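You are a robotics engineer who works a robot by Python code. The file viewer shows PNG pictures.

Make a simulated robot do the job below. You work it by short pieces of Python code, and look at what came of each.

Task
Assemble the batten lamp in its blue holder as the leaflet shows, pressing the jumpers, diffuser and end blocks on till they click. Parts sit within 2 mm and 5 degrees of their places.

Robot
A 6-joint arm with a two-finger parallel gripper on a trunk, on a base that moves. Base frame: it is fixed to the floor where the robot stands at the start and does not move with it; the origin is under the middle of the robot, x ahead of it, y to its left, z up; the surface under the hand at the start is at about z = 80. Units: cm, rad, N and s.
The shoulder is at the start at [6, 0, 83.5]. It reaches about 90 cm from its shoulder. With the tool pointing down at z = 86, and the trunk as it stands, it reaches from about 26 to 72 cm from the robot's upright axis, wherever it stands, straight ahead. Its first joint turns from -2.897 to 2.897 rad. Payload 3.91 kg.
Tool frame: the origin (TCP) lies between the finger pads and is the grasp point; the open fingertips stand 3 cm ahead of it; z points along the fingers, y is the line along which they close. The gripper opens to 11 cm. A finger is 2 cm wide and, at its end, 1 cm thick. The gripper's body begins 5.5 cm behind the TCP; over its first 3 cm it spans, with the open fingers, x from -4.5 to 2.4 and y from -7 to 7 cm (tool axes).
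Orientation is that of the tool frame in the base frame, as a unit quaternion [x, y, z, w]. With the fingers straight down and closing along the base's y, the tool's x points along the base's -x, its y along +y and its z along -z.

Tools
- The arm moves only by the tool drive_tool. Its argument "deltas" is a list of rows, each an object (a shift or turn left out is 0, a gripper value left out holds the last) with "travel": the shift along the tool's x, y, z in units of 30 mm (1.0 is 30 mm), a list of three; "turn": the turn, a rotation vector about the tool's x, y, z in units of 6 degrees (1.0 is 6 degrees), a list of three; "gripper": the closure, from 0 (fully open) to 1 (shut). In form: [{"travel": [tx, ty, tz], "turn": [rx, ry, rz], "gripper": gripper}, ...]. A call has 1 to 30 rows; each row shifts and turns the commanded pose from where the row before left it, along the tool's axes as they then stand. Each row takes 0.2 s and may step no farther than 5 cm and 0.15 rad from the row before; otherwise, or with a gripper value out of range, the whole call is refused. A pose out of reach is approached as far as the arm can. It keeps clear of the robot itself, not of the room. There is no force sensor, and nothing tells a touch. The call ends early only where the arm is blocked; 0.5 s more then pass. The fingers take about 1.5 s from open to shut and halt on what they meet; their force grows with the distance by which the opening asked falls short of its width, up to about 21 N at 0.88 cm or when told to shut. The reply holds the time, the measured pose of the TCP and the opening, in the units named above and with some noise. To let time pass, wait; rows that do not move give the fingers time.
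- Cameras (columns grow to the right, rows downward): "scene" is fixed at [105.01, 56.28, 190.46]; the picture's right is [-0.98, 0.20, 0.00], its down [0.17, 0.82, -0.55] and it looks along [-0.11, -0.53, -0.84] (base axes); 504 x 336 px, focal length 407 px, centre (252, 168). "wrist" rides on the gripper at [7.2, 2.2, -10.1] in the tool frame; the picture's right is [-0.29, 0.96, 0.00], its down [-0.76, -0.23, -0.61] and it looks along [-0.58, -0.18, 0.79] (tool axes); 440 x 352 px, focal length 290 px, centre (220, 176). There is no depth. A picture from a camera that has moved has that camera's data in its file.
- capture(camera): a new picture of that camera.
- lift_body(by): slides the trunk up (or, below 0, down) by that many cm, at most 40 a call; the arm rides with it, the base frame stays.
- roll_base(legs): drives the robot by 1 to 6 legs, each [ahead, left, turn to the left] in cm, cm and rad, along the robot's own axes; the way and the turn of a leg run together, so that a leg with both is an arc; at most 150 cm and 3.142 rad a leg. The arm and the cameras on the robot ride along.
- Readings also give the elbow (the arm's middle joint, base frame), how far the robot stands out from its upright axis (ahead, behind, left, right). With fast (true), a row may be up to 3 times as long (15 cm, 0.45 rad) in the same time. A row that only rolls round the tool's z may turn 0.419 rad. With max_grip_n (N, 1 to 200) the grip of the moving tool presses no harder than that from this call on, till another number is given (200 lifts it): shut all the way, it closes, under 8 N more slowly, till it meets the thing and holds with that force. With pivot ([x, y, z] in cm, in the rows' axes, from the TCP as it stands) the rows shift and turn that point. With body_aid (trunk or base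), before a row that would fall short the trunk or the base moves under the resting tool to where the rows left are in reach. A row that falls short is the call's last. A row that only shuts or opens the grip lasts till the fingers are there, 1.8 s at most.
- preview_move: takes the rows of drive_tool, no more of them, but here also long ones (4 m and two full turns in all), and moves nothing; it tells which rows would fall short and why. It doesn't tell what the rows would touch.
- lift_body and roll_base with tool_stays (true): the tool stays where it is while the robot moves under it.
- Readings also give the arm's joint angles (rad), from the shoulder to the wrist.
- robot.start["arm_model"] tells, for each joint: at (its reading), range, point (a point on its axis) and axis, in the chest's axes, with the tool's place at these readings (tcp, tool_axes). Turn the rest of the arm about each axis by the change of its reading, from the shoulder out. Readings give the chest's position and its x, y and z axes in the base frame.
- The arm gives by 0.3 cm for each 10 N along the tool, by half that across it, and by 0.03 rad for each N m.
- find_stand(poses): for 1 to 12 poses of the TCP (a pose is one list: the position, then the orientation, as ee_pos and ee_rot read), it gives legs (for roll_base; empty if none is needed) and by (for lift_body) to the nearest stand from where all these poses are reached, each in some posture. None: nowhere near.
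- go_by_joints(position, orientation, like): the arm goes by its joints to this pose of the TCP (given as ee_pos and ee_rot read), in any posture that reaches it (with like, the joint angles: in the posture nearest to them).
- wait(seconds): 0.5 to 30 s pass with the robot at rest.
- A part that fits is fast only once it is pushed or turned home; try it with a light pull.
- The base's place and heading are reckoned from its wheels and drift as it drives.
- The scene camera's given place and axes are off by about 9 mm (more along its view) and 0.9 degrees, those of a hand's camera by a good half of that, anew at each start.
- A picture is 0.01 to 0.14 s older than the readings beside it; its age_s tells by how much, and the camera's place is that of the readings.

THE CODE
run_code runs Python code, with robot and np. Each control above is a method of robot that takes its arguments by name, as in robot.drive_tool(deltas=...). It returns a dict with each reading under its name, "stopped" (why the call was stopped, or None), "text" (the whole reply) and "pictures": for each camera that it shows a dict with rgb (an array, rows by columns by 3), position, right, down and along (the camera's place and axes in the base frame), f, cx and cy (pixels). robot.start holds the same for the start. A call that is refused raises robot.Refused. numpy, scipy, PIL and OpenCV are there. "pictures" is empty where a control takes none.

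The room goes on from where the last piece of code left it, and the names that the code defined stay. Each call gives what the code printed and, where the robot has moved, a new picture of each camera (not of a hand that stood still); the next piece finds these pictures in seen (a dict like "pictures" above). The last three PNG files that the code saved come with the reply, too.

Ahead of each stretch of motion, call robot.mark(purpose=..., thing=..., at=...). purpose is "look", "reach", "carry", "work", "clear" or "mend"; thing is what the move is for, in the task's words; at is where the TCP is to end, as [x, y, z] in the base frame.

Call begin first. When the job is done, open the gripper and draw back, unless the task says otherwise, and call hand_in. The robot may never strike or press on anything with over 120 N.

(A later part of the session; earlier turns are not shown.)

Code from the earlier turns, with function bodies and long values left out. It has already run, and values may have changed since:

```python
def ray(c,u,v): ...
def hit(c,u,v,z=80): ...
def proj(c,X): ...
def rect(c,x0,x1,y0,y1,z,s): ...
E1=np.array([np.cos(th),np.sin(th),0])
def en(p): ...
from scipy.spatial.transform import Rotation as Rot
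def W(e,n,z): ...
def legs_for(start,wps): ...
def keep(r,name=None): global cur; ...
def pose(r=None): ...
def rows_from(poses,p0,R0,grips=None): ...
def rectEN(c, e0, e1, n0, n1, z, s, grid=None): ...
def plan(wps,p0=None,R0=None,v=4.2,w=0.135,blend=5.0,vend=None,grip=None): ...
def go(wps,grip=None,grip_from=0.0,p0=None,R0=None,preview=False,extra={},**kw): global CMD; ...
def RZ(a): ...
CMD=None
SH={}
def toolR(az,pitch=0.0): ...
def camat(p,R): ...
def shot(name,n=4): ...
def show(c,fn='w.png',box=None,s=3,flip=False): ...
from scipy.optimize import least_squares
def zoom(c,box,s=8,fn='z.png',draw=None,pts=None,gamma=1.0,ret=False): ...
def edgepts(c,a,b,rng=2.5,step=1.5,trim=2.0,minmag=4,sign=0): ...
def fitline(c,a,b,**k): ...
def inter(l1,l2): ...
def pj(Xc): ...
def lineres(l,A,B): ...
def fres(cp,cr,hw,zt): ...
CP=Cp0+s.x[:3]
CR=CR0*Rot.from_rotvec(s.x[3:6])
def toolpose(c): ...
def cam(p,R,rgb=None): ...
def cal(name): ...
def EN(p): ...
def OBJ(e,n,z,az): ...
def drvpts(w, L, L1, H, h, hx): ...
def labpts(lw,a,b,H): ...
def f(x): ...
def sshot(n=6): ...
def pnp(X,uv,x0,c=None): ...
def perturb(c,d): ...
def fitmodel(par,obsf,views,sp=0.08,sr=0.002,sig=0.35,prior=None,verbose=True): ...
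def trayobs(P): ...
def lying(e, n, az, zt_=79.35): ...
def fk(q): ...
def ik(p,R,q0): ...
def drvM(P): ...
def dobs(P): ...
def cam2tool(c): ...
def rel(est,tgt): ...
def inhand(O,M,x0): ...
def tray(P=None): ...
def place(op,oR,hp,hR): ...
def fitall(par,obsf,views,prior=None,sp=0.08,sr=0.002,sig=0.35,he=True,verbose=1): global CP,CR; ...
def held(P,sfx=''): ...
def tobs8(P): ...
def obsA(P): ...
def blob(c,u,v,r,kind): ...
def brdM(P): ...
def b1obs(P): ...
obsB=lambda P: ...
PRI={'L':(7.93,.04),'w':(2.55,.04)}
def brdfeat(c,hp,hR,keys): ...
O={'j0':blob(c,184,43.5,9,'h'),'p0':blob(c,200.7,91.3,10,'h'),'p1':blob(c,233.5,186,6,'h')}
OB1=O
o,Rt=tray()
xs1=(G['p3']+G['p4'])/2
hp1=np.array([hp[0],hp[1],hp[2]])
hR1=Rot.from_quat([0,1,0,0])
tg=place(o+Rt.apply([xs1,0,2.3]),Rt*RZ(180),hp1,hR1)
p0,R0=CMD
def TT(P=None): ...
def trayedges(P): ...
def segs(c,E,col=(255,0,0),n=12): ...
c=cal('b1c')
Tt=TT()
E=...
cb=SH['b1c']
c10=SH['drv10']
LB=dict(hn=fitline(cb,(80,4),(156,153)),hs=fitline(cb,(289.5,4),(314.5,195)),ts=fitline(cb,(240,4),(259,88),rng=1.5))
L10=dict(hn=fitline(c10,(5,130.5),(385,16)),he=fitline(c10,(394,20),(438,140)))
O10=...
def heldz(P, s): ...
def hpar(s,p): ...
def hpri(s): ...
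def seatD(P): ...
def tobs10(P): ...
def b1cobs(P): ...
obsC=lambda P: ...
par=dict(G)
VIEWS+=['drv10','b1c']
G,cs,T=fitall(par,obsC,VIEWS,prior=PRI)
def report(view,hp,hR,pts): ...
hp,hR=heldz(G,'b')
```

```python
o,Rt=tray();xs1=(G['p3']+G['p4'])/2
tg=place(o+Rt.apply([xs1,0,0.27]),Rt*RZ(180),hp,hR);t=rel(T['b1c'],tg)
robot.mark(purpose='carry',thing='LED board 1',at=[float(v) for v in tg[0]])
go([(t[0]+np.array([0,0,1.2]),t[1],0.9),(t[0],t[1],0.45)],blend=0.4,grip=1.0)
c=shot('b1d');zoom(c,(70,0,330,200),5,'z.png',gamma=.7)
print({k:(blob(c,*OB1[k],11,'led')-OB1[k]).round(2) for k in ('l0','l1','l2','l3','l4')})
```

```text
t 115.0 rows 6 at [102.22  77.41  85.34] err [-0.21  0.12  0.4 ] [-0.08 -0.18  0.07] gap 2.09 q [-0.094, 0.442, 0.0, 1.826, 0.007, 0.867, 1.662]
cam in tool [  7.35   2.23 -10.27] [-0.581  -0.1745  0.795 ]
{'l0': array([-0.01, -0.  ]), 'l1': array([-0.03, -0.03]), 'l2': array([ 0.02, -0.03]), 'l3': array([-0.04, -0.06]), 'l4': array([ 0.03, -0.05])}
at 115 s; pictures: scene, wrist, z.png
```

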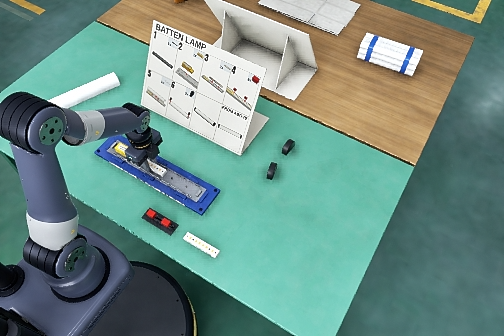

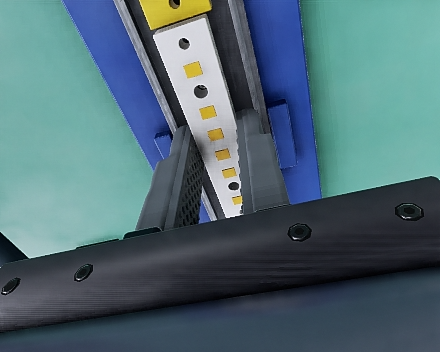

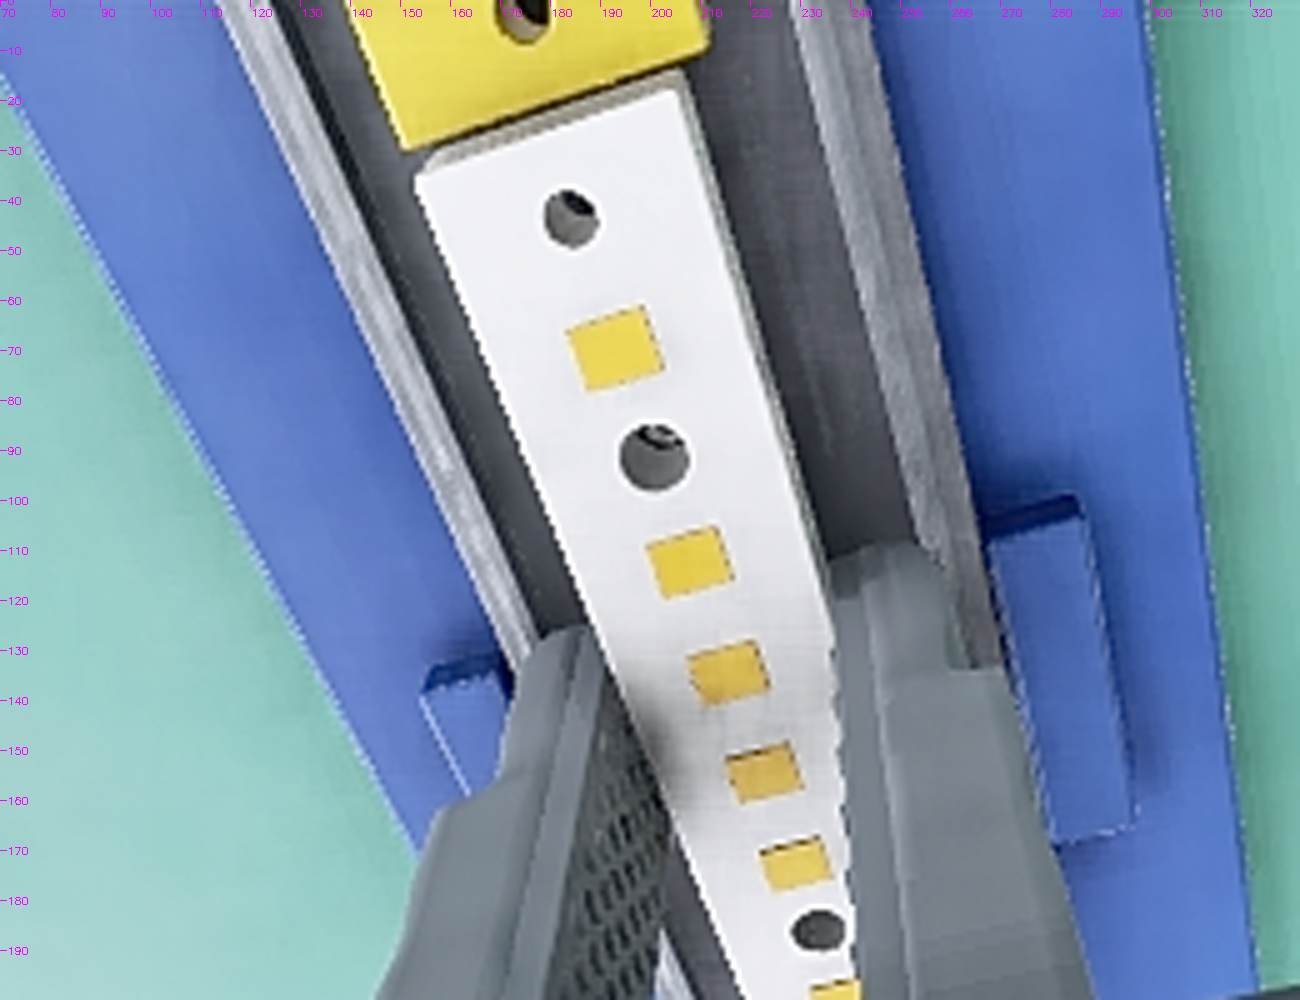

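```python
def locate(name,ob,sp=0.1,sr=0.002,sig=0.4):
    """tool pose of a shot from world features ob=[(X or (A,B), uv or line)]"""
    p0,R0=toolpose(SH[name])
    def f(d):
        c=cam(p0+d[:3],Rot.from_rotvec(d[3:])*R0);res=[]
        for X,uv in ob:
            if isinstance(X,tuple): res+=lineres(np.array(uv,float),proj(c,X[0]),proj(c,X[1]))
            else: res+=list(proj(c,X)-np.array(uv))
        return np.concatenate([np.array(res)/sig,d[:3]/sp,d[3:]/sr])
    s=least_squares(f,np.zeros(6),loss='soft_l1',f_scale=1.5);d=s.x
    print('shift',EN(d[:3]).round(2),np.degrees(d[3:]).round(2),'res',(s.fun[:-6]*sig).round(1))
    T[name]=(p0+d[:3],Rot.from_rotvec(d[3:])*R0);return T[name]
def edge(name,A,B,pose_=None,**k):
    c=cam(*(pose_ or toolpose(SH[name])),SH[name]['rgb']);return ((A,B),fitline(c,proj(c,A),proj(c,B),**k))
Tt=TT();hy,hd=G['hy_'],G['hd'];kx,k0,k1,kz=G['kx'],G['k0'],G['k1'],G['kz'];D=drvM(G);od,Rd=seatD(G)
ob=[(Tt(kx,k1,kz),(154,139)),(Tt(kx,-k0,kz),(267.7,108.7)),(Tt(kx,-k1,kz),(286.7,103)),(Tt(-kx,-k1,kz),(297,165.3)),(od+Rd.apply(D['sm']),(150.7,30.3)),(od+Rd.apply(D['sp']),(212,9.7)),
    edge('b1d',Tt(7,hy,-hd),Tt(0,hy,-hd),rng=4),edge('b1d',Tt(7,-hy,-hd),Tt(-4,-hy,-hd),rng=4)]
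locate('b1d',ob);report('b1d',hp,hR,{'p0':(-G['bp'],0,0),'p1':(G['bp'],0,0)});print(EN(T['b1d'][0]),EN(CMD[0]))
```

```text
shift [ 0.11  0.02 -0.12] [ 0.03 -0.04  0.  ] res [ 0.1 -0.1  0.  -0.4 -0.2  0.3  0.  -0.   1.  -0.1 -0.1 -0.  -0.4 -0.1
 -0.1  0. ]
p0 [4.333 0.023 0.536]
p1 [-1.252  0.014  0.512]
tilt [-0.13 -0.24  0.09]
[102.4094572   77.40847462  85.29903866] [102.45491691  77.45746346  84.94440685]
at 115 s; pictures: none, as the robot has not moved
```

```python
go([(CMD[0]+np.array([0,0,-0.3]),CMD[1])],v=0.3,grip=1.0)
robot.mark(purpose='clear',thing='LED board 1',at=[float(v) for v in CMD[0]+np.array([0,0,5])])
r=keep(robot.drive_tool(deltas=[{'gripper':1-2.8/11}]));print(r['finger_gap'],EN(np.array(r['ee_pos'])))
c=shot('b1e');zoom(c,(70,0,330,200),5,'z.png',gamma=.7)
```

```text
t 115.6 rows 2 at [102.22  77.41  85.31] err [-0.21  0.12  0.67] [ 0.07 -0.12  0.07] gap 2.09 q [-0.096, 0.445, 0.0, 1.824, 0.005, 0.867, 1.663]
3.02 [102.31410672  77.23412502  85.23      ]
cam in tool [  7.19   2.12 -10.24] [-0.5819 -0.1764  0.7939]
at 116 s; pictures: scene, wrist, z.png
```

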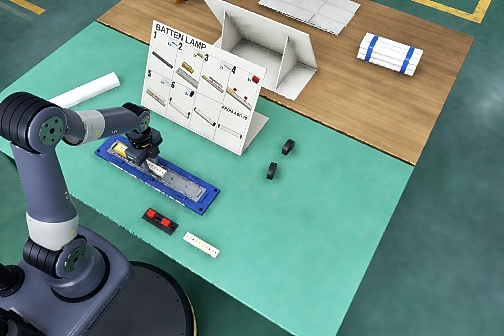

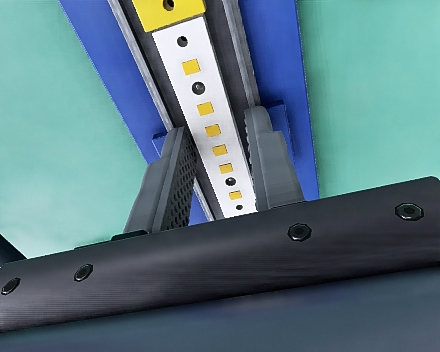

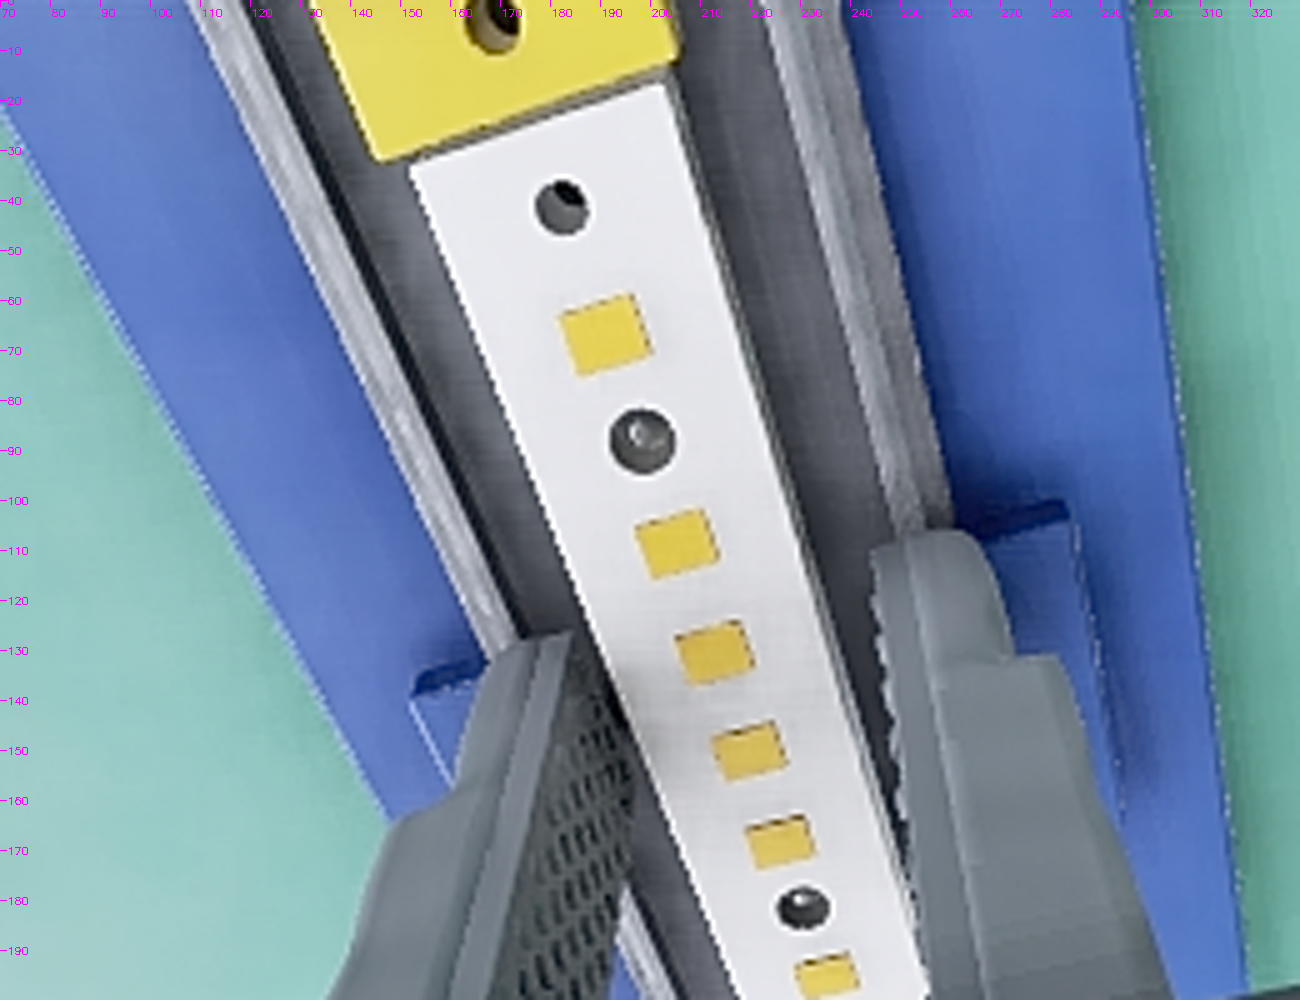

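```python
p0,R0=CMD
robot.mark(purpose='reach',thing='LED board 2',at=[float(v) for v in W(74,90,83.2)])
go([(p0+np.array([0,0,5]),R0,2.5),(W(94,81,92),toolR(-180.4))],grip=1-5/11,grip_from=0.9,blend=2.5)
c=shot('mid');show(c)
```

```text
t 118.5 rows 6 at [93.81 81.12 92.  ] err [-0.05  0.22  0.  ] [-0.21  0.09  0.01] gap 4.97 q [0.147, 0.236, 0.0, 1.847, 0.002, 1.058, 1.422]
cam in tool [  7.25   2.3  -10.04] [-0.5826 -0.1765  0.7934]
at 119 s; pictures: scene, wrist, w.png
```

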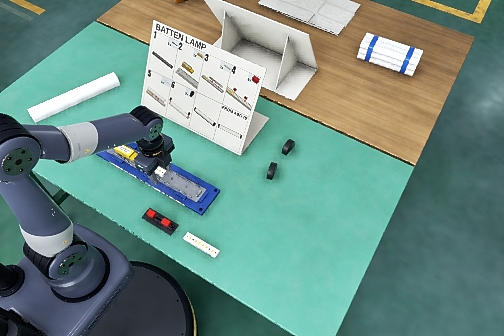

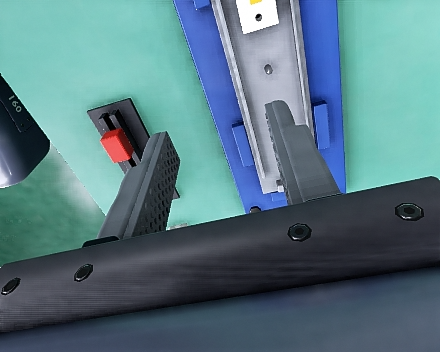

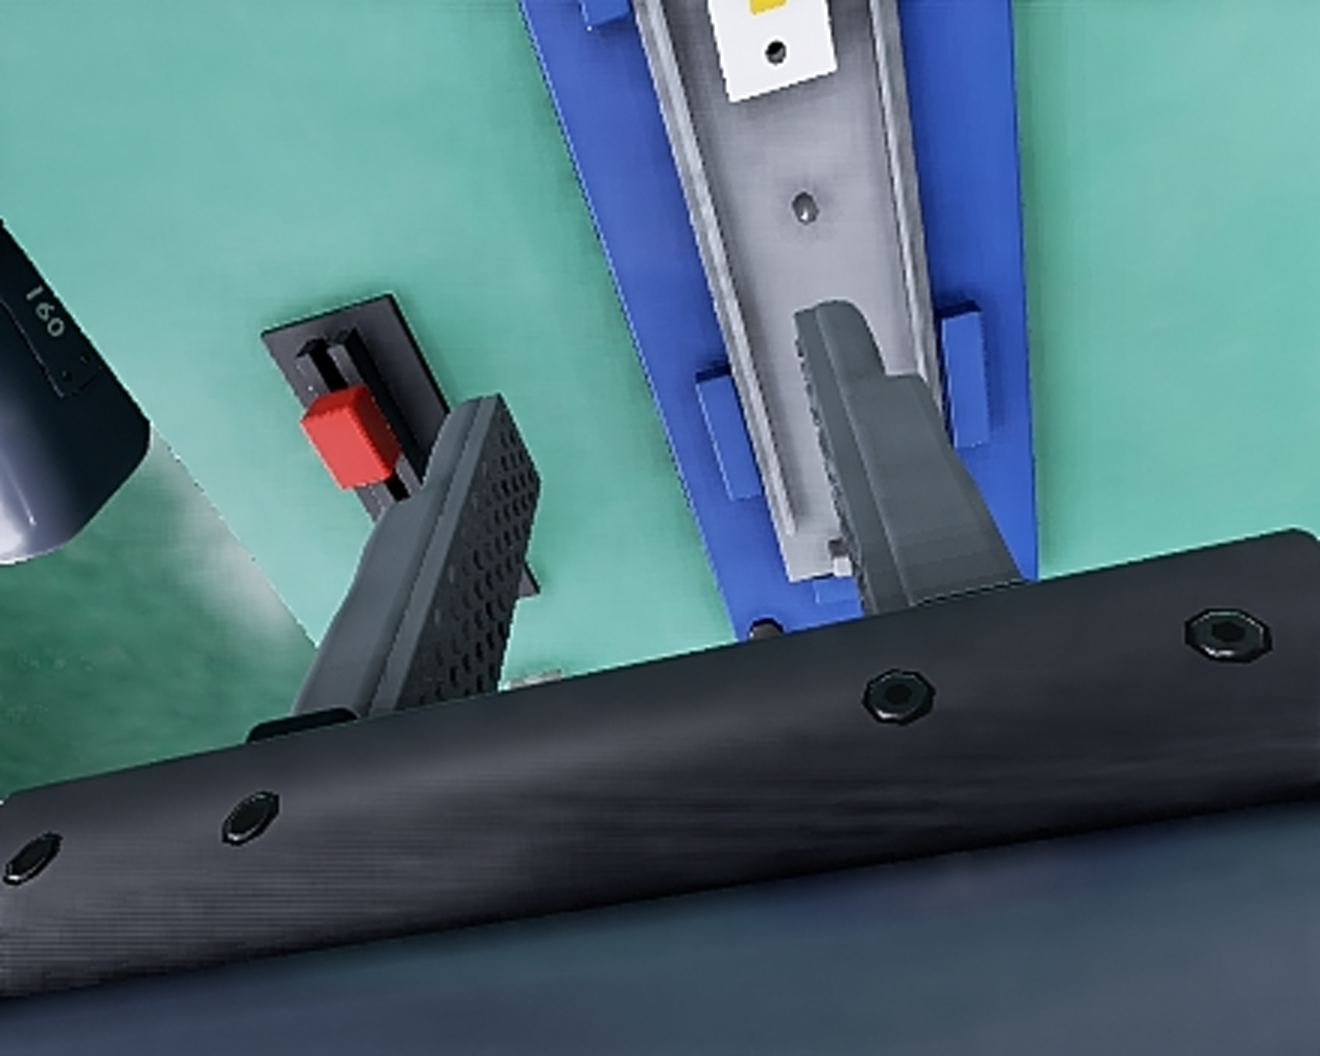

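```python
cS=cs['stand'];print([EN(hit(cS,*q,80.95)).round(2) for q in [(10.7,12.7),(22.7,8)]])
j=EN(hit(cS,10.7,12.7,80.95));bc=W(j[0]+4.84,j[1]-0.05,0)
robot.mark(purpose='reach',thing='LED board 2',at=[float(v) for v in bc+np.array([0,0,83.2])])
go([(bc+E1*2.0+np.array([0,0,89.5]),toolR(-180.5))])
c=shot('b2a');show(c)
```

```text
[array([69.27, 90.36, 80.95]), array([71.36, 90.35, 80.95])]
t 120.3 rows 7 at [76.07 90.24 89.53] err [-0.07 -0.01  0.03] [-0.19 -0.17  0.11] gap 4.97 q [0.759, 0.276, 0.0, 1.888, 0.003, 0.979, 0.81]
cam in tool [  7.05   2.3  -10.21] [-0.5812 -0.1774  0.7943]
at 120 s; pictures: scene, wrist, w.png
```

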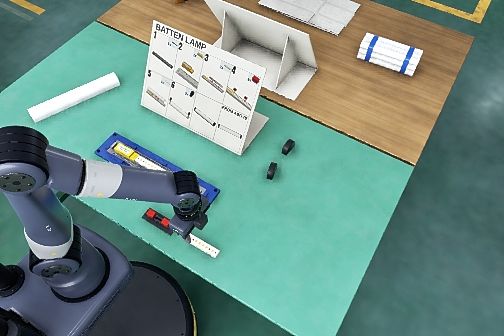

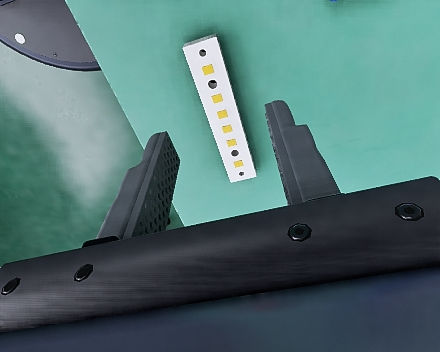

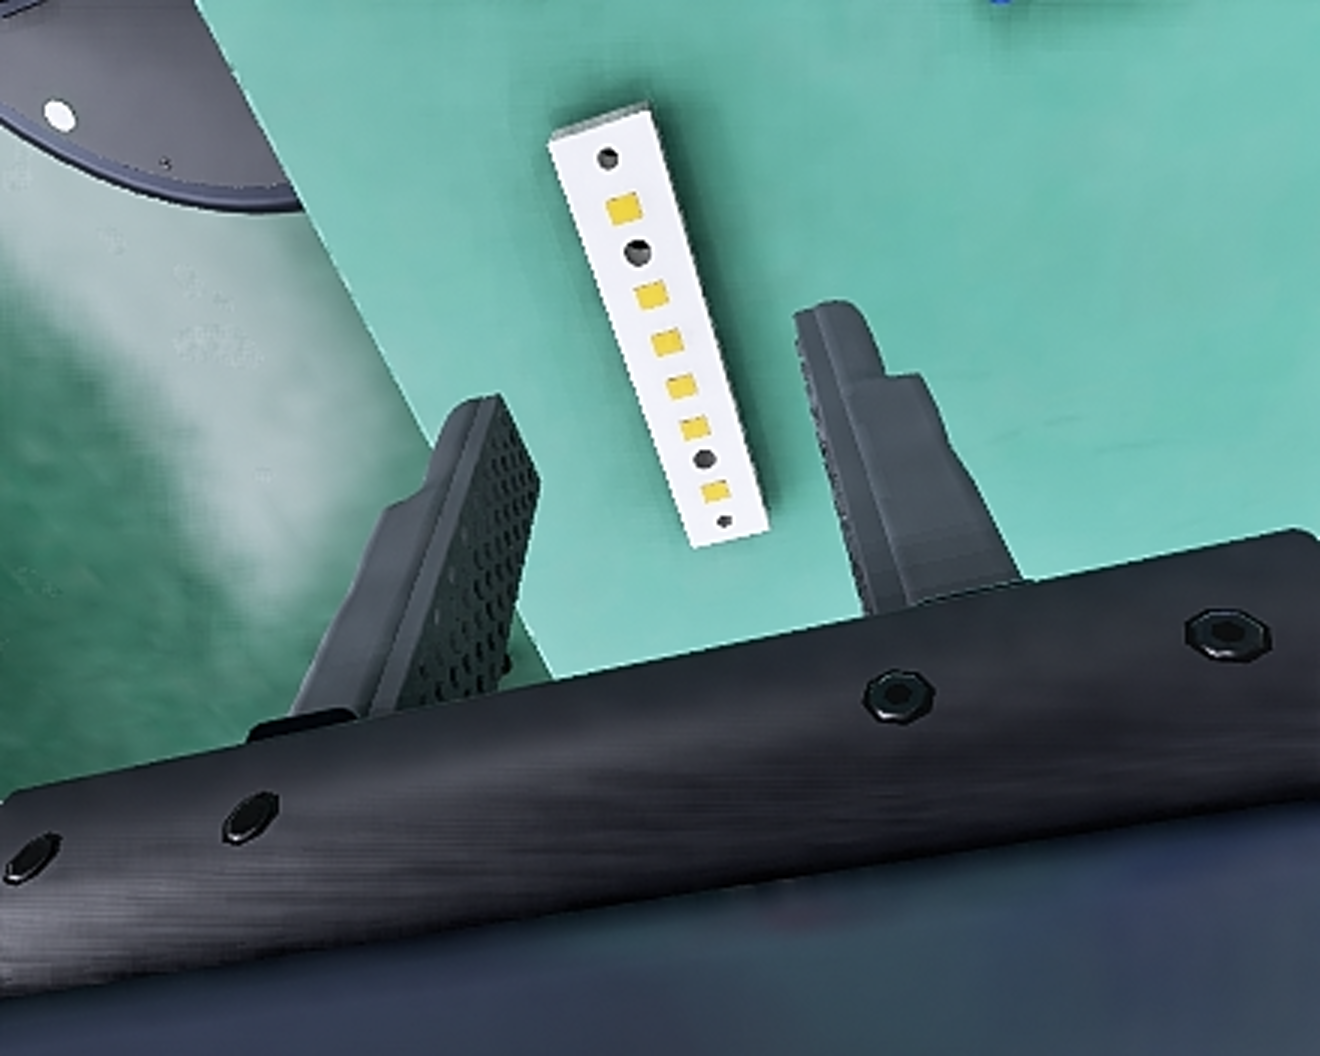

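```python
c=SH['b2a']
O={'j0':blob(c,202.5,52.7,7,'h'),'p0':blob(c,212.5,84,7,'h'),'p1':blob(c,234.8,153,6,'h'),'j1':blob(c,241.5,173.7,5,'h')}
for i,q in enumerate([(208,69.5),(217.3,98.3),(222.5,114.3),(227,129),(231.7,142.7),(238.7,163.7)]): O['l%d'%i]=blob(c,*q,8,'led')
M=brdM(G);c1=cal('b2a')
def f(x):
    o,R=OBJ(*x);return np.concatenate([(proj(c1,o+R.apply(M[k]))-O[k])/.3 for k in O]+[[(x[2]-G['zt'])/.2]])
s=least_squares(f,[74,90,79.8,180]);print(s.x.round(2),np.abs(s.fun*.3).max())
B2=s.x
tg=(W(B2[0],B2[1],(B2[2]+G['zt'])/2+3.5),toolR(B2[3]))
t=rel(toolpose(c),tg)
robot.mark(purpose='reach',thing='LED board 2',at=[float(v) for v in tg[0]])
go([(t[0]+np.array([0,0,2.5]),t[1],3),(t[0],t[1],1.2)],grip=1-3.3/11,blend=1.5)
r=keep(robot.drive_tool(deltas=[{'gripper':1.0}]));print(r['finger_gap'])
c=shot('b2b');zoom(c,(140,10,310,230),5)
```

```text
[ 73.98  90.52  79.87 180.03] 0.25394891228103234
t 121.9 rows 6 at [74.05 90.56 83.35] err [-0.07 -0.02  0.09] [-0.23 -0.06  0.28] gap 3.29 q [0.806, 0.436, 0.0, 1.92, 0.0, 0.782, 0.754]
2.13
cam in tool [  7.17   2.21 -10.09] [-0.5833 -0.1793  0.7923]
at 123 s; pictures: scene, wrist, z.png
```

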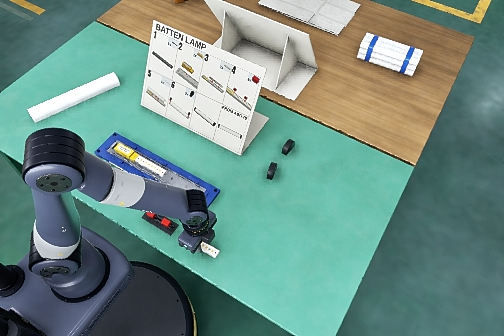

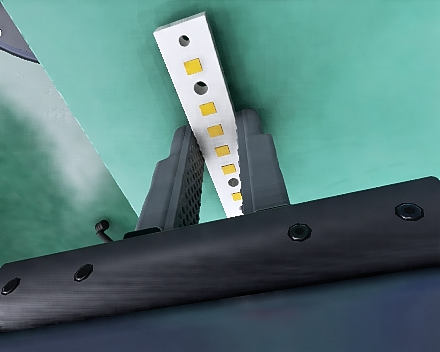

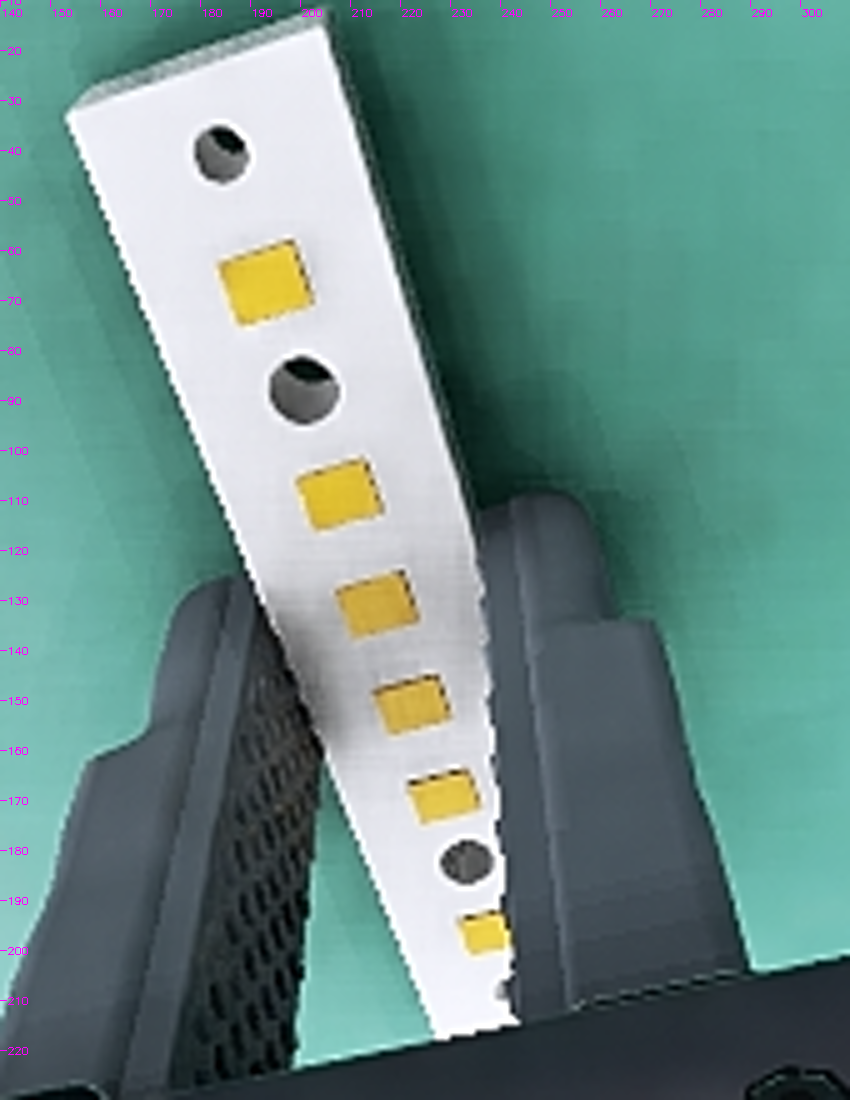

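```python
c=SH['b2b']
O={'j0':blob(c,184,40.7,9,'h'),'p0':blob(c,200.7,88,10,'h'),'p1':blob(c,233.2,182.3,6,'h')}
for i,q in enumerate([(193,66.5),(207.7,108.7),(215.3,130.7),(222.4,150.7),(228.7,169)]): O['l%d'%i]=blob(c,*q,11,'led')
O.update(c0m=(153,32.7),c0p=(205,14.6))
OB2=O
def inhandz(O,M,x0,sr=(.005,.01,.005),sy=.04):
    X=np.array([M[k] for k in O]);uv=np.array([O[k] for k in O]);R0=Rot.from_quat([0,1,0,0])
    def f(x): return np.concatenate([(pj(CR.inv().apply(x[:3]+(Rot.from_rotvec(x[3:])*R0).apply(X)-CP))-uv).ravel()/.35,x[3:]/sr,[x[1]/sy]])
    s=least_squares(f,[*x0,0,0,0],loss='soft_l1',f_scale=1.5);print('in hand',s.x[:3].round(3),np.degrees(s.x[3:]).round(2),'res',np.abs(s.fun[:-4]*.35).max().round(2));return s.x[:3],Rot.from_rotvec(s.x[3:])*R0
hp,hR=inhandz(O,brdM(G),[0,0,3.5])
o,Rt=tray();xs2=(G['p5']+G['p6'])/2;print(xs1,xs2,xs1-xs2)
tg=place(o+Rt.apply([xs2,0,2.2]),Rt*RZ(180),hp,hR)
robot.mark(purpose='carry',thing='LED board 2',at=[float(v) for v in tg[0]-np.array([0,0,2.0])])
p0,R0=CMD
go([(p0+np.array([0,0,6.2]),R0,2.5),(tg[0]+np.array([0,0,2.0]),tg[1],3.5),(tg[0],tg[1],2)],grip=1.0,blend=3)
c=shot('b2c');zoom(c,(70,0,330,220),5,'z.png',gamma=.7,draw=segs(cal('b2c'),trayedges(G),n=24))
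zoom(SH['mid'],(190,0,350,210),6,'z2.png',gamma=.8)
```

```text
in hand [-0.019 -0.031  3.464] [-0.02  0.3  -0.16] res 0.38
1.5449737860839985 -9.497887641733547 11.042861427817545
t 125.3 rows 11 at [91.02 77.41 87.25] err [-0.26  0.18  0.02] [0.16 0.14 0.31] gap 2.13 q [0.202, 0.421, 0.0, 1.78, -0.009, 0.942, 1.374]
cam in tool [  7.12   2.28 -10.16] [-0.5792 -0.1802  0.795 ]
at 125 s; pictures: scene, wrist, z.png, z2.png
```

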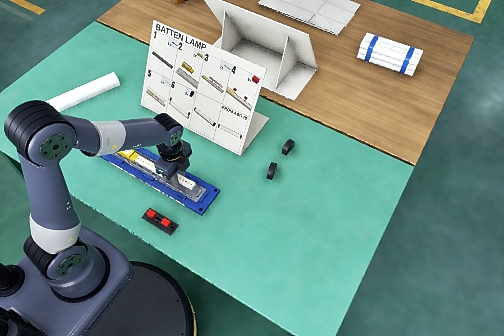

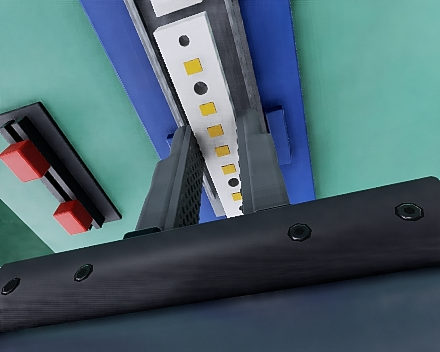

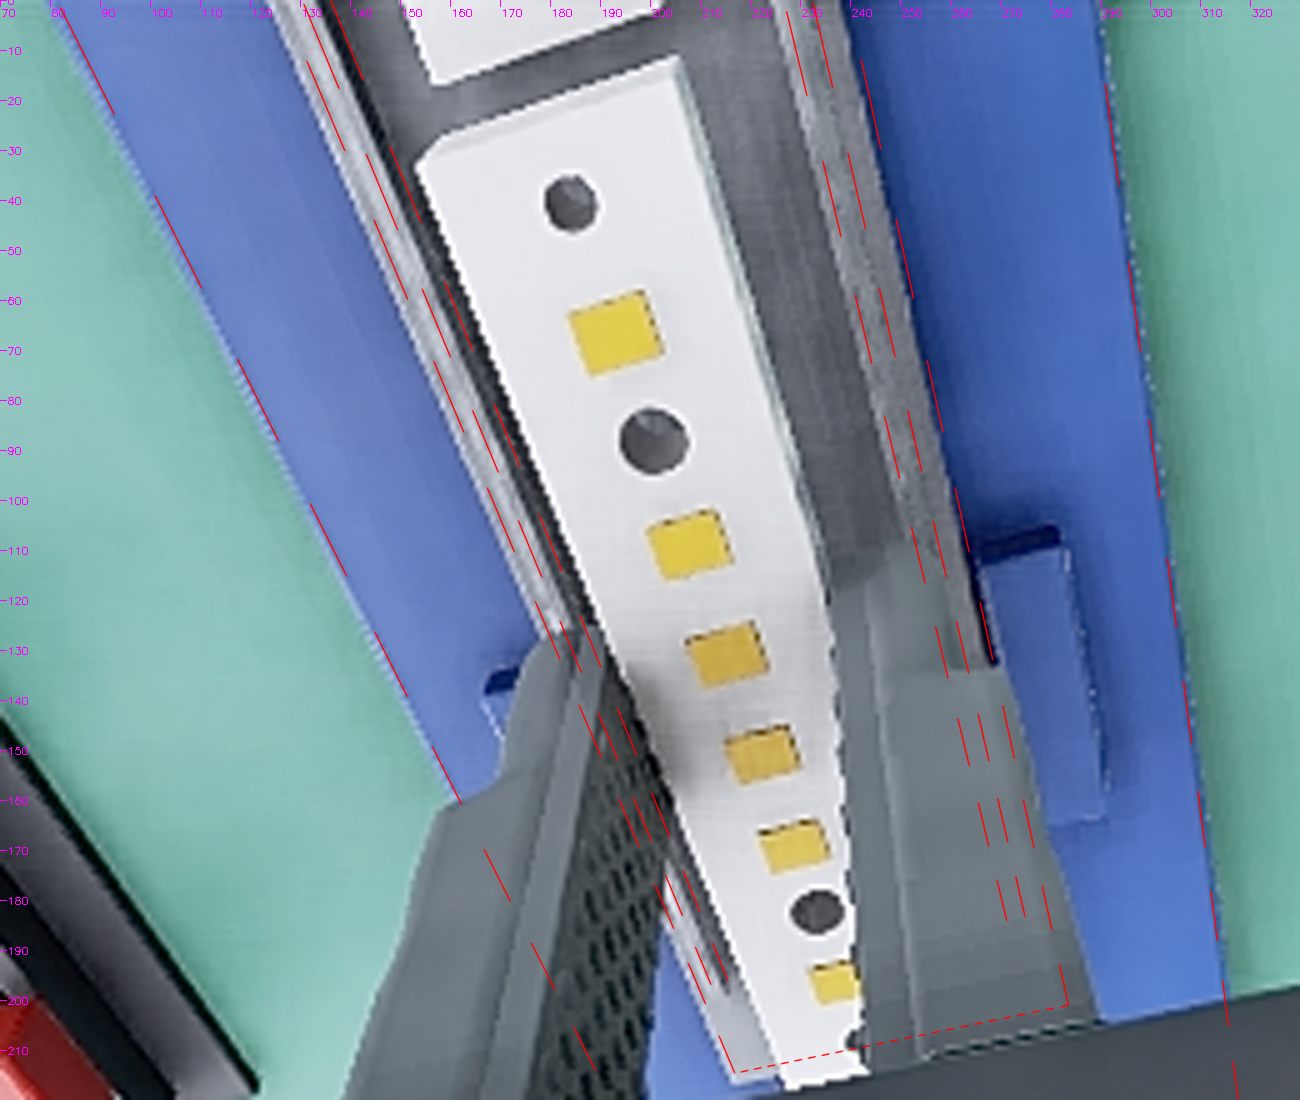

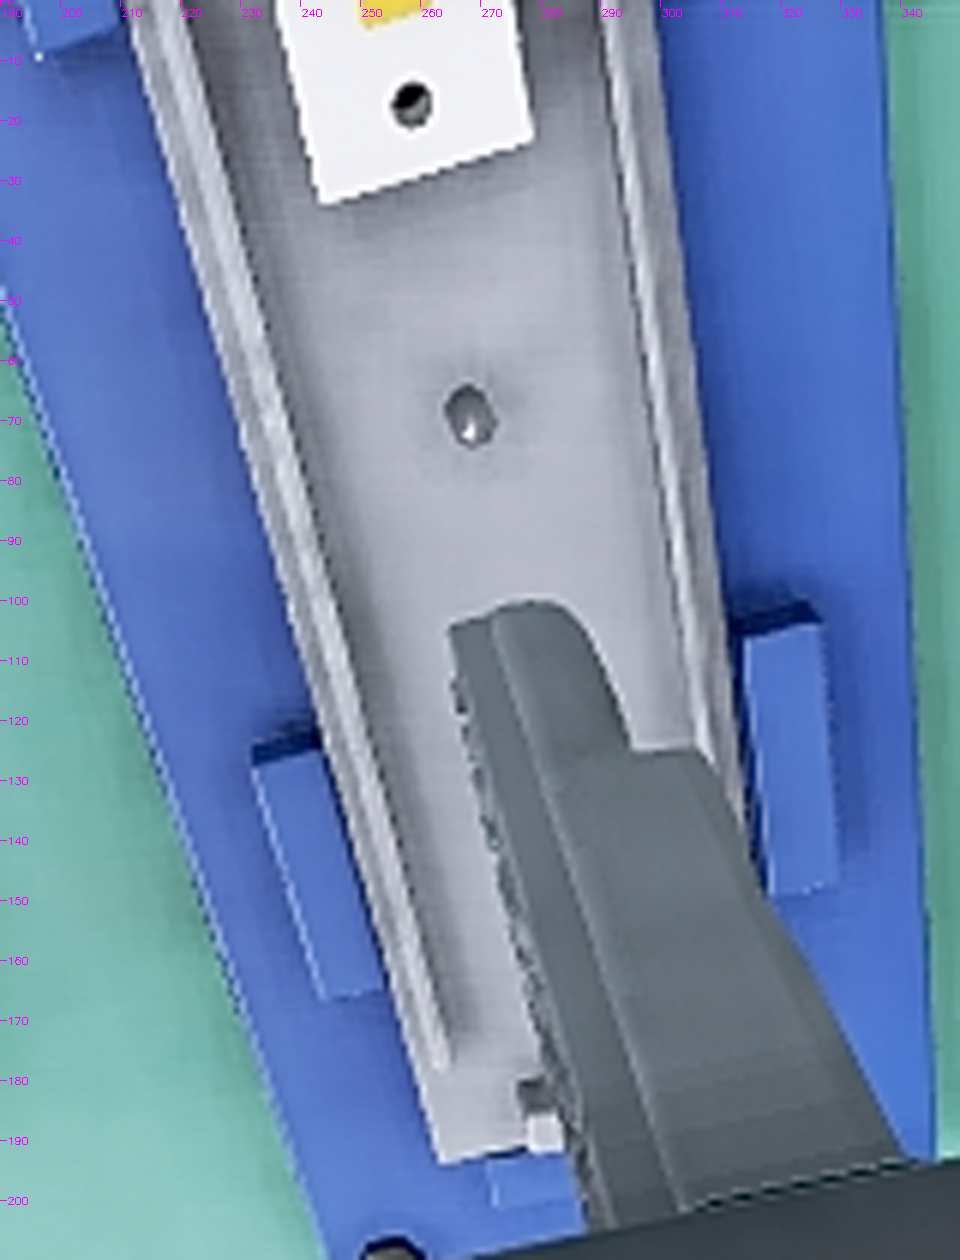

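```python
cm=SH['mid'];c2=SH['b2c']
LM=dict(tn=fitline(cm,(211,3),(262.3,190),rng=1.5),ts=fitline(cm,(299.5,3),(314,138),rng=1.5),hn=fitline(cm,(190,47),(244,205)),hs=fitline(cm,(337.5,3),(346,190)))
L2=dict(tn=fitline(c2,(124.5,2),(177,124),rng=1.5),ts=fitline(c2,(237.5,2),(261,105),rng=1.5),hn=fitline(c2,(80,3),(157,156)),hs=fitline(c2,(289.7,3),(315,195)),be=fitline(c2,(158,17),(199,2.7)))
print(LM,L2)
def tray2(P):
    o,R=tray(P);return o+R.apply([P['sx'],P['sy'],0]),R*RZ(P['sa'])
def T2(P):
    o,R=tray2(P);return lambda x,y,z=0:o+R.apply([x,y,z])
def seatB(P,i):
    o,R=tray2(P);return o+R.apply([P['b%dx'%i],P['b%dy'%i],0]),R*RZ(180+P['b%da'%i])
def midobs(P):
    H=TT(P);T=T2(P);hy,hd=P['hy_'],P['hd'];kx,k0,k1,kz,kc=P['kx'],P['k0'],P['k1'],P['kz'],P['kc'];M=brdM(P);ob,Rb=seatB(P,1);B=lambda k:ob+Rb.apply(M[k]);tx,ty=P['tx'],P['ty']
    v='mid'
    out=[(v,B('j1'),(258.5,17.3)),(v,B('c1m'),(243.3,34.3)),(v,B('c1p'),(279.3,23)),(v,T(P['p5'],0),(268.2,67.7)),(v,T(P['p5'],0,P['ph']),(268.7,70.8)),(v,T(-tx,ty),(263.3,194)),
      (v,(T(0,ty),T(-9,ty)),LM['tn']),(v,(T(0,-ty),T(-9,-ty)),LM['ts']),(v,(H(0,hy,-hd),H(-9,hy,-hd)),LM['hn']),(v,(H(0,-hy,-hd),H(-9,-hy,-hd)),LM['hs']),
      (v,H(-kc+kx,k1,kz),(232,128)),(v,H(-kc-kx,k1,kz),(244,166.7)),(v,H(-kc+kx,-k0,kz),(314,106.7)),(v,H(-kc+kx,-k1,kz),(327,104)),(v,H(-kc-kx,-k1,kz),(329.3,147.3)),(v,H(-kx,k1,kz),(196.5,10))]
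    v='b2c'
    out+=[(v,B('c1m'),(156.7,17.3)),(v,(B('c1m'),B('c1p')),L2['be']),(v,T(-tx,ty),(216.3,216.5)),(v,(T(-5,ty),T(-9,ty)),L2['tn']),(v,(T(-5,-ty),T(-9,-ty)),L2['ts']),(v,(H(-5,hy,-hd),H(-9,hy,-hd)),L2['hn']),(v,(H(-5,-hy,-hd),H(-9,-hy,-hd)),L2['hs']),
      (v,H(-kc+kx,k1,kz),(166.5,139.3)),(v,H(-kc+kx,-k0,kz),(265.7,113)),(v,H(-kc+kx,-k1,kz),(282.3,109)),(v,H(-kc-kx,-k1,kz),(291,163))]
    hp,hR=heldz(P,'c')
    return out+[('tool',hp+hR.apply(M[k]),q) for k,q in OB2.items()]
obsD=lambda P:obsC(P)+midobs(P)
par=dict(G);par.update(sx=0,sy=0,sa=0,b1x=1.55,b1y=0,b1a=0,kc=12.5,**hpar('c',hp));VIEWS+=['mid','b2c'];PRI.update(hpri('c'));PRI.update(sx=(0,.1),sy=(0,.1),sa=(0,.3),b1a=(0,.5))
G,cs,T=fitall(par,obsD,VIEWS,prior=PRI)
def report(view,hp,hR,pts):
    p,R=T[view];o,Rt=tray2(G)
    for k,X in pts.items(): print(k,Rt.inv().apply(p+R.apply(hp+hR.apply(X))-o).round(3))
    print('tilt',np.degrees((Rt.inv()*R*hR*RZ(180)).as_rotvec()).round(2))
hp,hR=heldz(G,'c');report('b2c',hp,hR,{'p0':(-G['bp'],0,0),'p1':(G['bp'],0,0)});print(G['p5'],G['p6'])
```

```text
{'tn': (array([211.09363746,   2.97441363]), array([262.20058093, 190.02716613])), 'ts': (array([299.05280474,   3.05155929]), array([314.59027581, 137.93194469])), 'hn': (array([189.06839222,  47.32032919]), array([243.37459906, 205.21504035])), 'hs': (array([337.21738985,   3.0139041 ]), array([346.37706484, 189.98145418]))} {'tn': (array([124.19914616,   2.12919075]), array([176.60045563, 124.17156961])), 'ts': (array([238.34944172,   1.80958613]), array([261.45646556, 104.89767706])), 'hn': (array([81.58234027,  2.19911323]), array([158.9280757 , 155.02412228])), 'hs': (array([288.52831178,   3.15671496]), array([314.25459877, 195.09968817])), 'be': (array([158.04608666,  17.13273363]), array([199.0645881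,   2.8860207]))}
w=2.555(0.01) L=7.959(0.02) L1=6.141(0.02) H=1.990(0.03) h=1.114(0.03) hx=7.324(0.02) lw=1.620(0.01) la=0.776(0.01) lb=5.398(0.02) zt=79.794(0.06) e1=61.707(0.06) n1=65.567(0.06) a1=-94.068(0.15) e2=66.406(0.11) n2=67.637(0.07) a2=-115.720(0.36) hx_=21.462(0.04) hy_=4.904(0.01) hd=0.624(0.02) e=100.751(0.04) n=77.451(0.04) z=81.543(0.06) az=-0.386(0.09) tx=17.962(0.03) ty=2.587(0.01) o1=15.037(0.03) o0=7.324(0.03) oy=1.252(0.01) l0=16.640(0.03) l1=17.344(0.03) ly=1.155(0.01) lh=0.929(0.03) ph=0.703(0.02) p1=14.379(0.03) p2=9.988(0.04) p3=4.347(0.03) p4=-1.259(0.03) p5=-6.743(0.03) p6=-12.264(0.06) rx=15.758(0.03) ro=2.258(0.02) ri=2.004(0.01) rh=0.432(0.04) hx0=-0.810(0.04) hy0=3.929(0.01) hz0=3.448(0.07) ra=-1.734(0.01) rb=1.725(0.01) rc=-0.766(0.01) hw=0.961(0.01) bL=10.981(0.04) bw=2.191(0.01) bH=1.096(0.04) bj=4.847(0.02) bp=2.798(0.01) bl1=0.602(0.01) bl2=1.799(0.01) bl3=3.792(0.02) be=116.218(0.05) bn=64.911(0.05) ba=172.036(0.17) dx=15.110(0.03) dy=-0.077(0.02) dz=0.010(0.04) kx=1.989(0.01) k0=2.698(0.01) k1=3.656(0.01) kz=0.000(0.03) hx0b=-0.101(0.03) hy0b=-0.041(0.01) hz0b=3.245(0.06) rab=0.002(0.01) rbb=-0.001(0.01) rcb=-0.003(0.00) sx=0.032(0.04) sy=0.071(0.02) sa=0.034(0.09) b1x=1.508(0.04) b1y=0.016(0.03) b1a=-0.041(0.32) kc=12.499(0.04) hx0c=-0.030(0.03) hy0c=-0.035(0.01) hz0c=3.498(0.06) rac=-0.000(0.00) rbc=0.004(0.01) rcc=-0.003(0.00)
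rms 0.32 [('drv1', [197.0, 30.0], [-1.2, 0.6]), ('drv2', [226.0, 63.0], [-1.2, -0.3]), ('drv5', [299.0, 97.0], [-0.3, 1.3]), ('b1a', [102.0, 190.0], [-0.6, 1.1]), ('b1a', [108.0, 176.0], [1.0, -0.5]), ('drv10', [[395.0, 20.0], [439.0, 140.0]], [-0.5, 1.2]), ('tool', [206.0, 14.0], [1.0, -0.3]), ('mid', [329.0, 147.0], [1.0, -0.0])]
shifts {'drv1': [-0.02, 0.01, 0.01], 'drv2': [0.02, -0.01, 0.11], 'drv5': [0.09, 0.1, -0.08], 'drv4': [-0.03, 0.0, -0.05], 'stand': [-0.01, 0.07, 0.0], 'drv8': [-0.09, 0.0, 0.01], 'b1a': [0.07, 0.01, 0.03], 'drv10': [-0.09, 0.05, 0.0], 'b1c': [0.01, -0.1, 0.07], 'mid': [-0.01, -0.04, -0.07], 'b2c': [0.08, -0.09, -0.02]}
mount [  6.93    2.232 -10.249] [ 0.44 -0.36 -0.59] [0.021 0.019 0.031 0.001 0.001 0.001]
p0 [-6.928 -0.147  2.21 ]
p1 [-12.523  -0.165   2.225]
tilt [0.11 0.16 0.19]
-6.742962882418377 -12.263679780981526
at 125 s; pictures: none, as the robot has not moved
```

```python
o,Rt=tray2(G);xs2=G['p5']-G['bp']
tg=place(o+Rt.apply([xs2,0,0.33]),Rt*RZ(180),hp,hR);t=rel(T['b2c'],tg)
robot.mark(purpose='carry',thing='LED board 2',at=[float(v) for v in tg[0]])
go([(t[0]+np.array([0,0,1.1]),t[1],0.7),(t[0],t[1],0.45)],blend=0.3,grip=1.0)
c=shot('b2d');zoom(c,(70,0,330,220),5,'z.png',gamma=.7)
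print({k:(blob(c,*OB2[k],11,'led')-OB2[k]).round(2) for k in ('l0','l1','l2','l3','l4')})
```

```text
t 126.7 rows 6 at [91.35 77.45 85.9 ] err [-0.23 -0.01  0.56] [-0.35 -0.04 -0.26] gap 2.13 q [0.201, 0.443, 0.0, 1.799, 0.003, 0.894, 1.377]
cam in tool [  7.15   2.22 -10.26] [-0.5827 -0.1762  0.7933]
{'l0': array([-0.11,  1.64]), 'l1': array([0.12, 1.23]), 'l2': array([0.06, 0.76]), 'l3': array([0.2 , 0.34]), 'l4': array([ 0.1 , -0.17])}
at 127 s; pictures: scene, wrist, z.png
```

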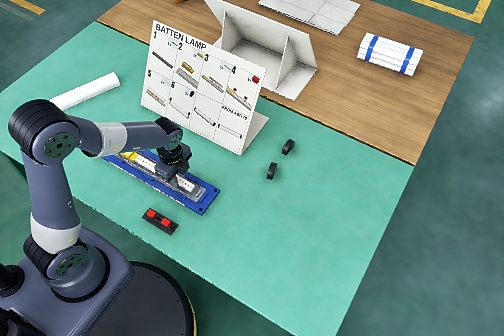

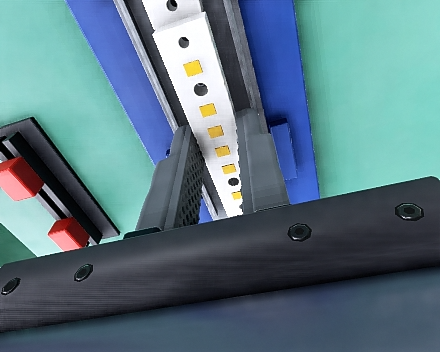

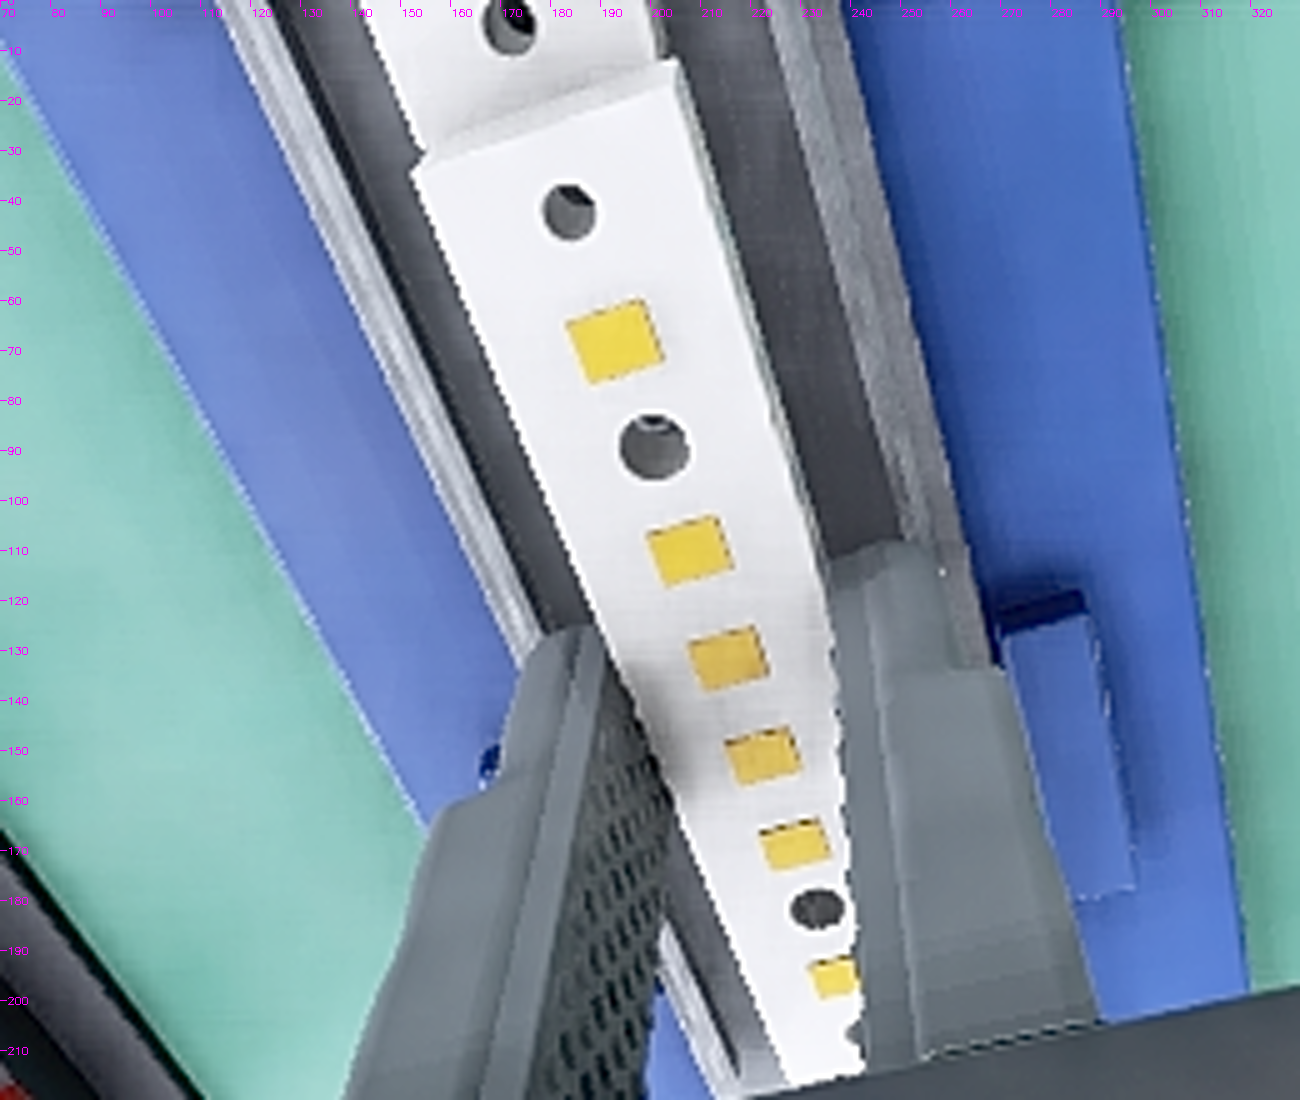

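```python
c=SH['b2d'];zoom(c,(135,0,225,60),14,'z.png',gamma=2.0)
O={'j0':blob(c,183.7,42.3,9,'h'),'p0':blob(c,200.7,89.3,10,'h'),'p1':blob(c,233.2,181.7,6,'h')}
for i in range(5): O['l%d'%i]=blob(c,*OB2['l%d'%i],11,'led')
O.update(c0m=(152.3,34.7))
hp2,hR2=inhandz(O,brdM(G),hp,sr=(.005,.1,.005))
H=TT(G);Tt=T2(G);kx,k0,k1,kz,kc=[G[k] for k in('kx','k0','k1','kz','kc')];hy,hd,ty=G['hy_'],G['hd'],G['ty'];M=brdM(G);ob_,Rb=seatB(G,1)
ob=[(H(-kc+kx,-k0,kz),(270.7,127.3)),(H(-kc+kx,-k1,kz),(288,122.5)),(H(-kc-kx,-k1,kz),(297,177.5)),(ob_+Rb.apply(M['j1']),(171.8,5)),
 edge('b2d',H(-4,hy,-hd),H(-10,hy,-hd),rng=4),edge('b2d',H(-4,-hy,-hd),H(-14,-hy,-hd),rng=4),edge('b2d',Tt(-4,ty),Tt(-9,ty),rng=2.5),edge('b2d',Tt(-4,-ty),Tt(-9,-ty),rng=2.5)]
locate('b2d',ob);report('b2d',hp2,hR2,{'end':(-G['bL']/2,0,0),'p0':(-G['bp'],0,0),'p1':(G['bp'],0,0)});print('board 1 ends at',G['b1x']-G['bL']/2,'pegs',G['p5'],G['p6'])
```

```text
in hand [-0.02  -0.037  3.492] [-0.04  2.25 -0.19] res 0.34
shift [ 0.06  0.01 -0.03] [-0.02  0.01  0.01] res [-0.2 -0.1 -0.4  0.2  0.7 -0.1 -0.1 -0.  -0.1  0.   0.5 -0.   0.2  0.3
 -0.4 -0.3]
end [-3.939 -0.149  1.141]
p0 [-6.629 -0.127  1.032]
p1 [-12.22   -0.083   0.804]
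tilt [-0.39 -2.33 -0.46]
board 1 ends at -3.9824447012219952 pegs -6.742962882418377 -12.263679780981526
at 127 s; pictures: z.png
```

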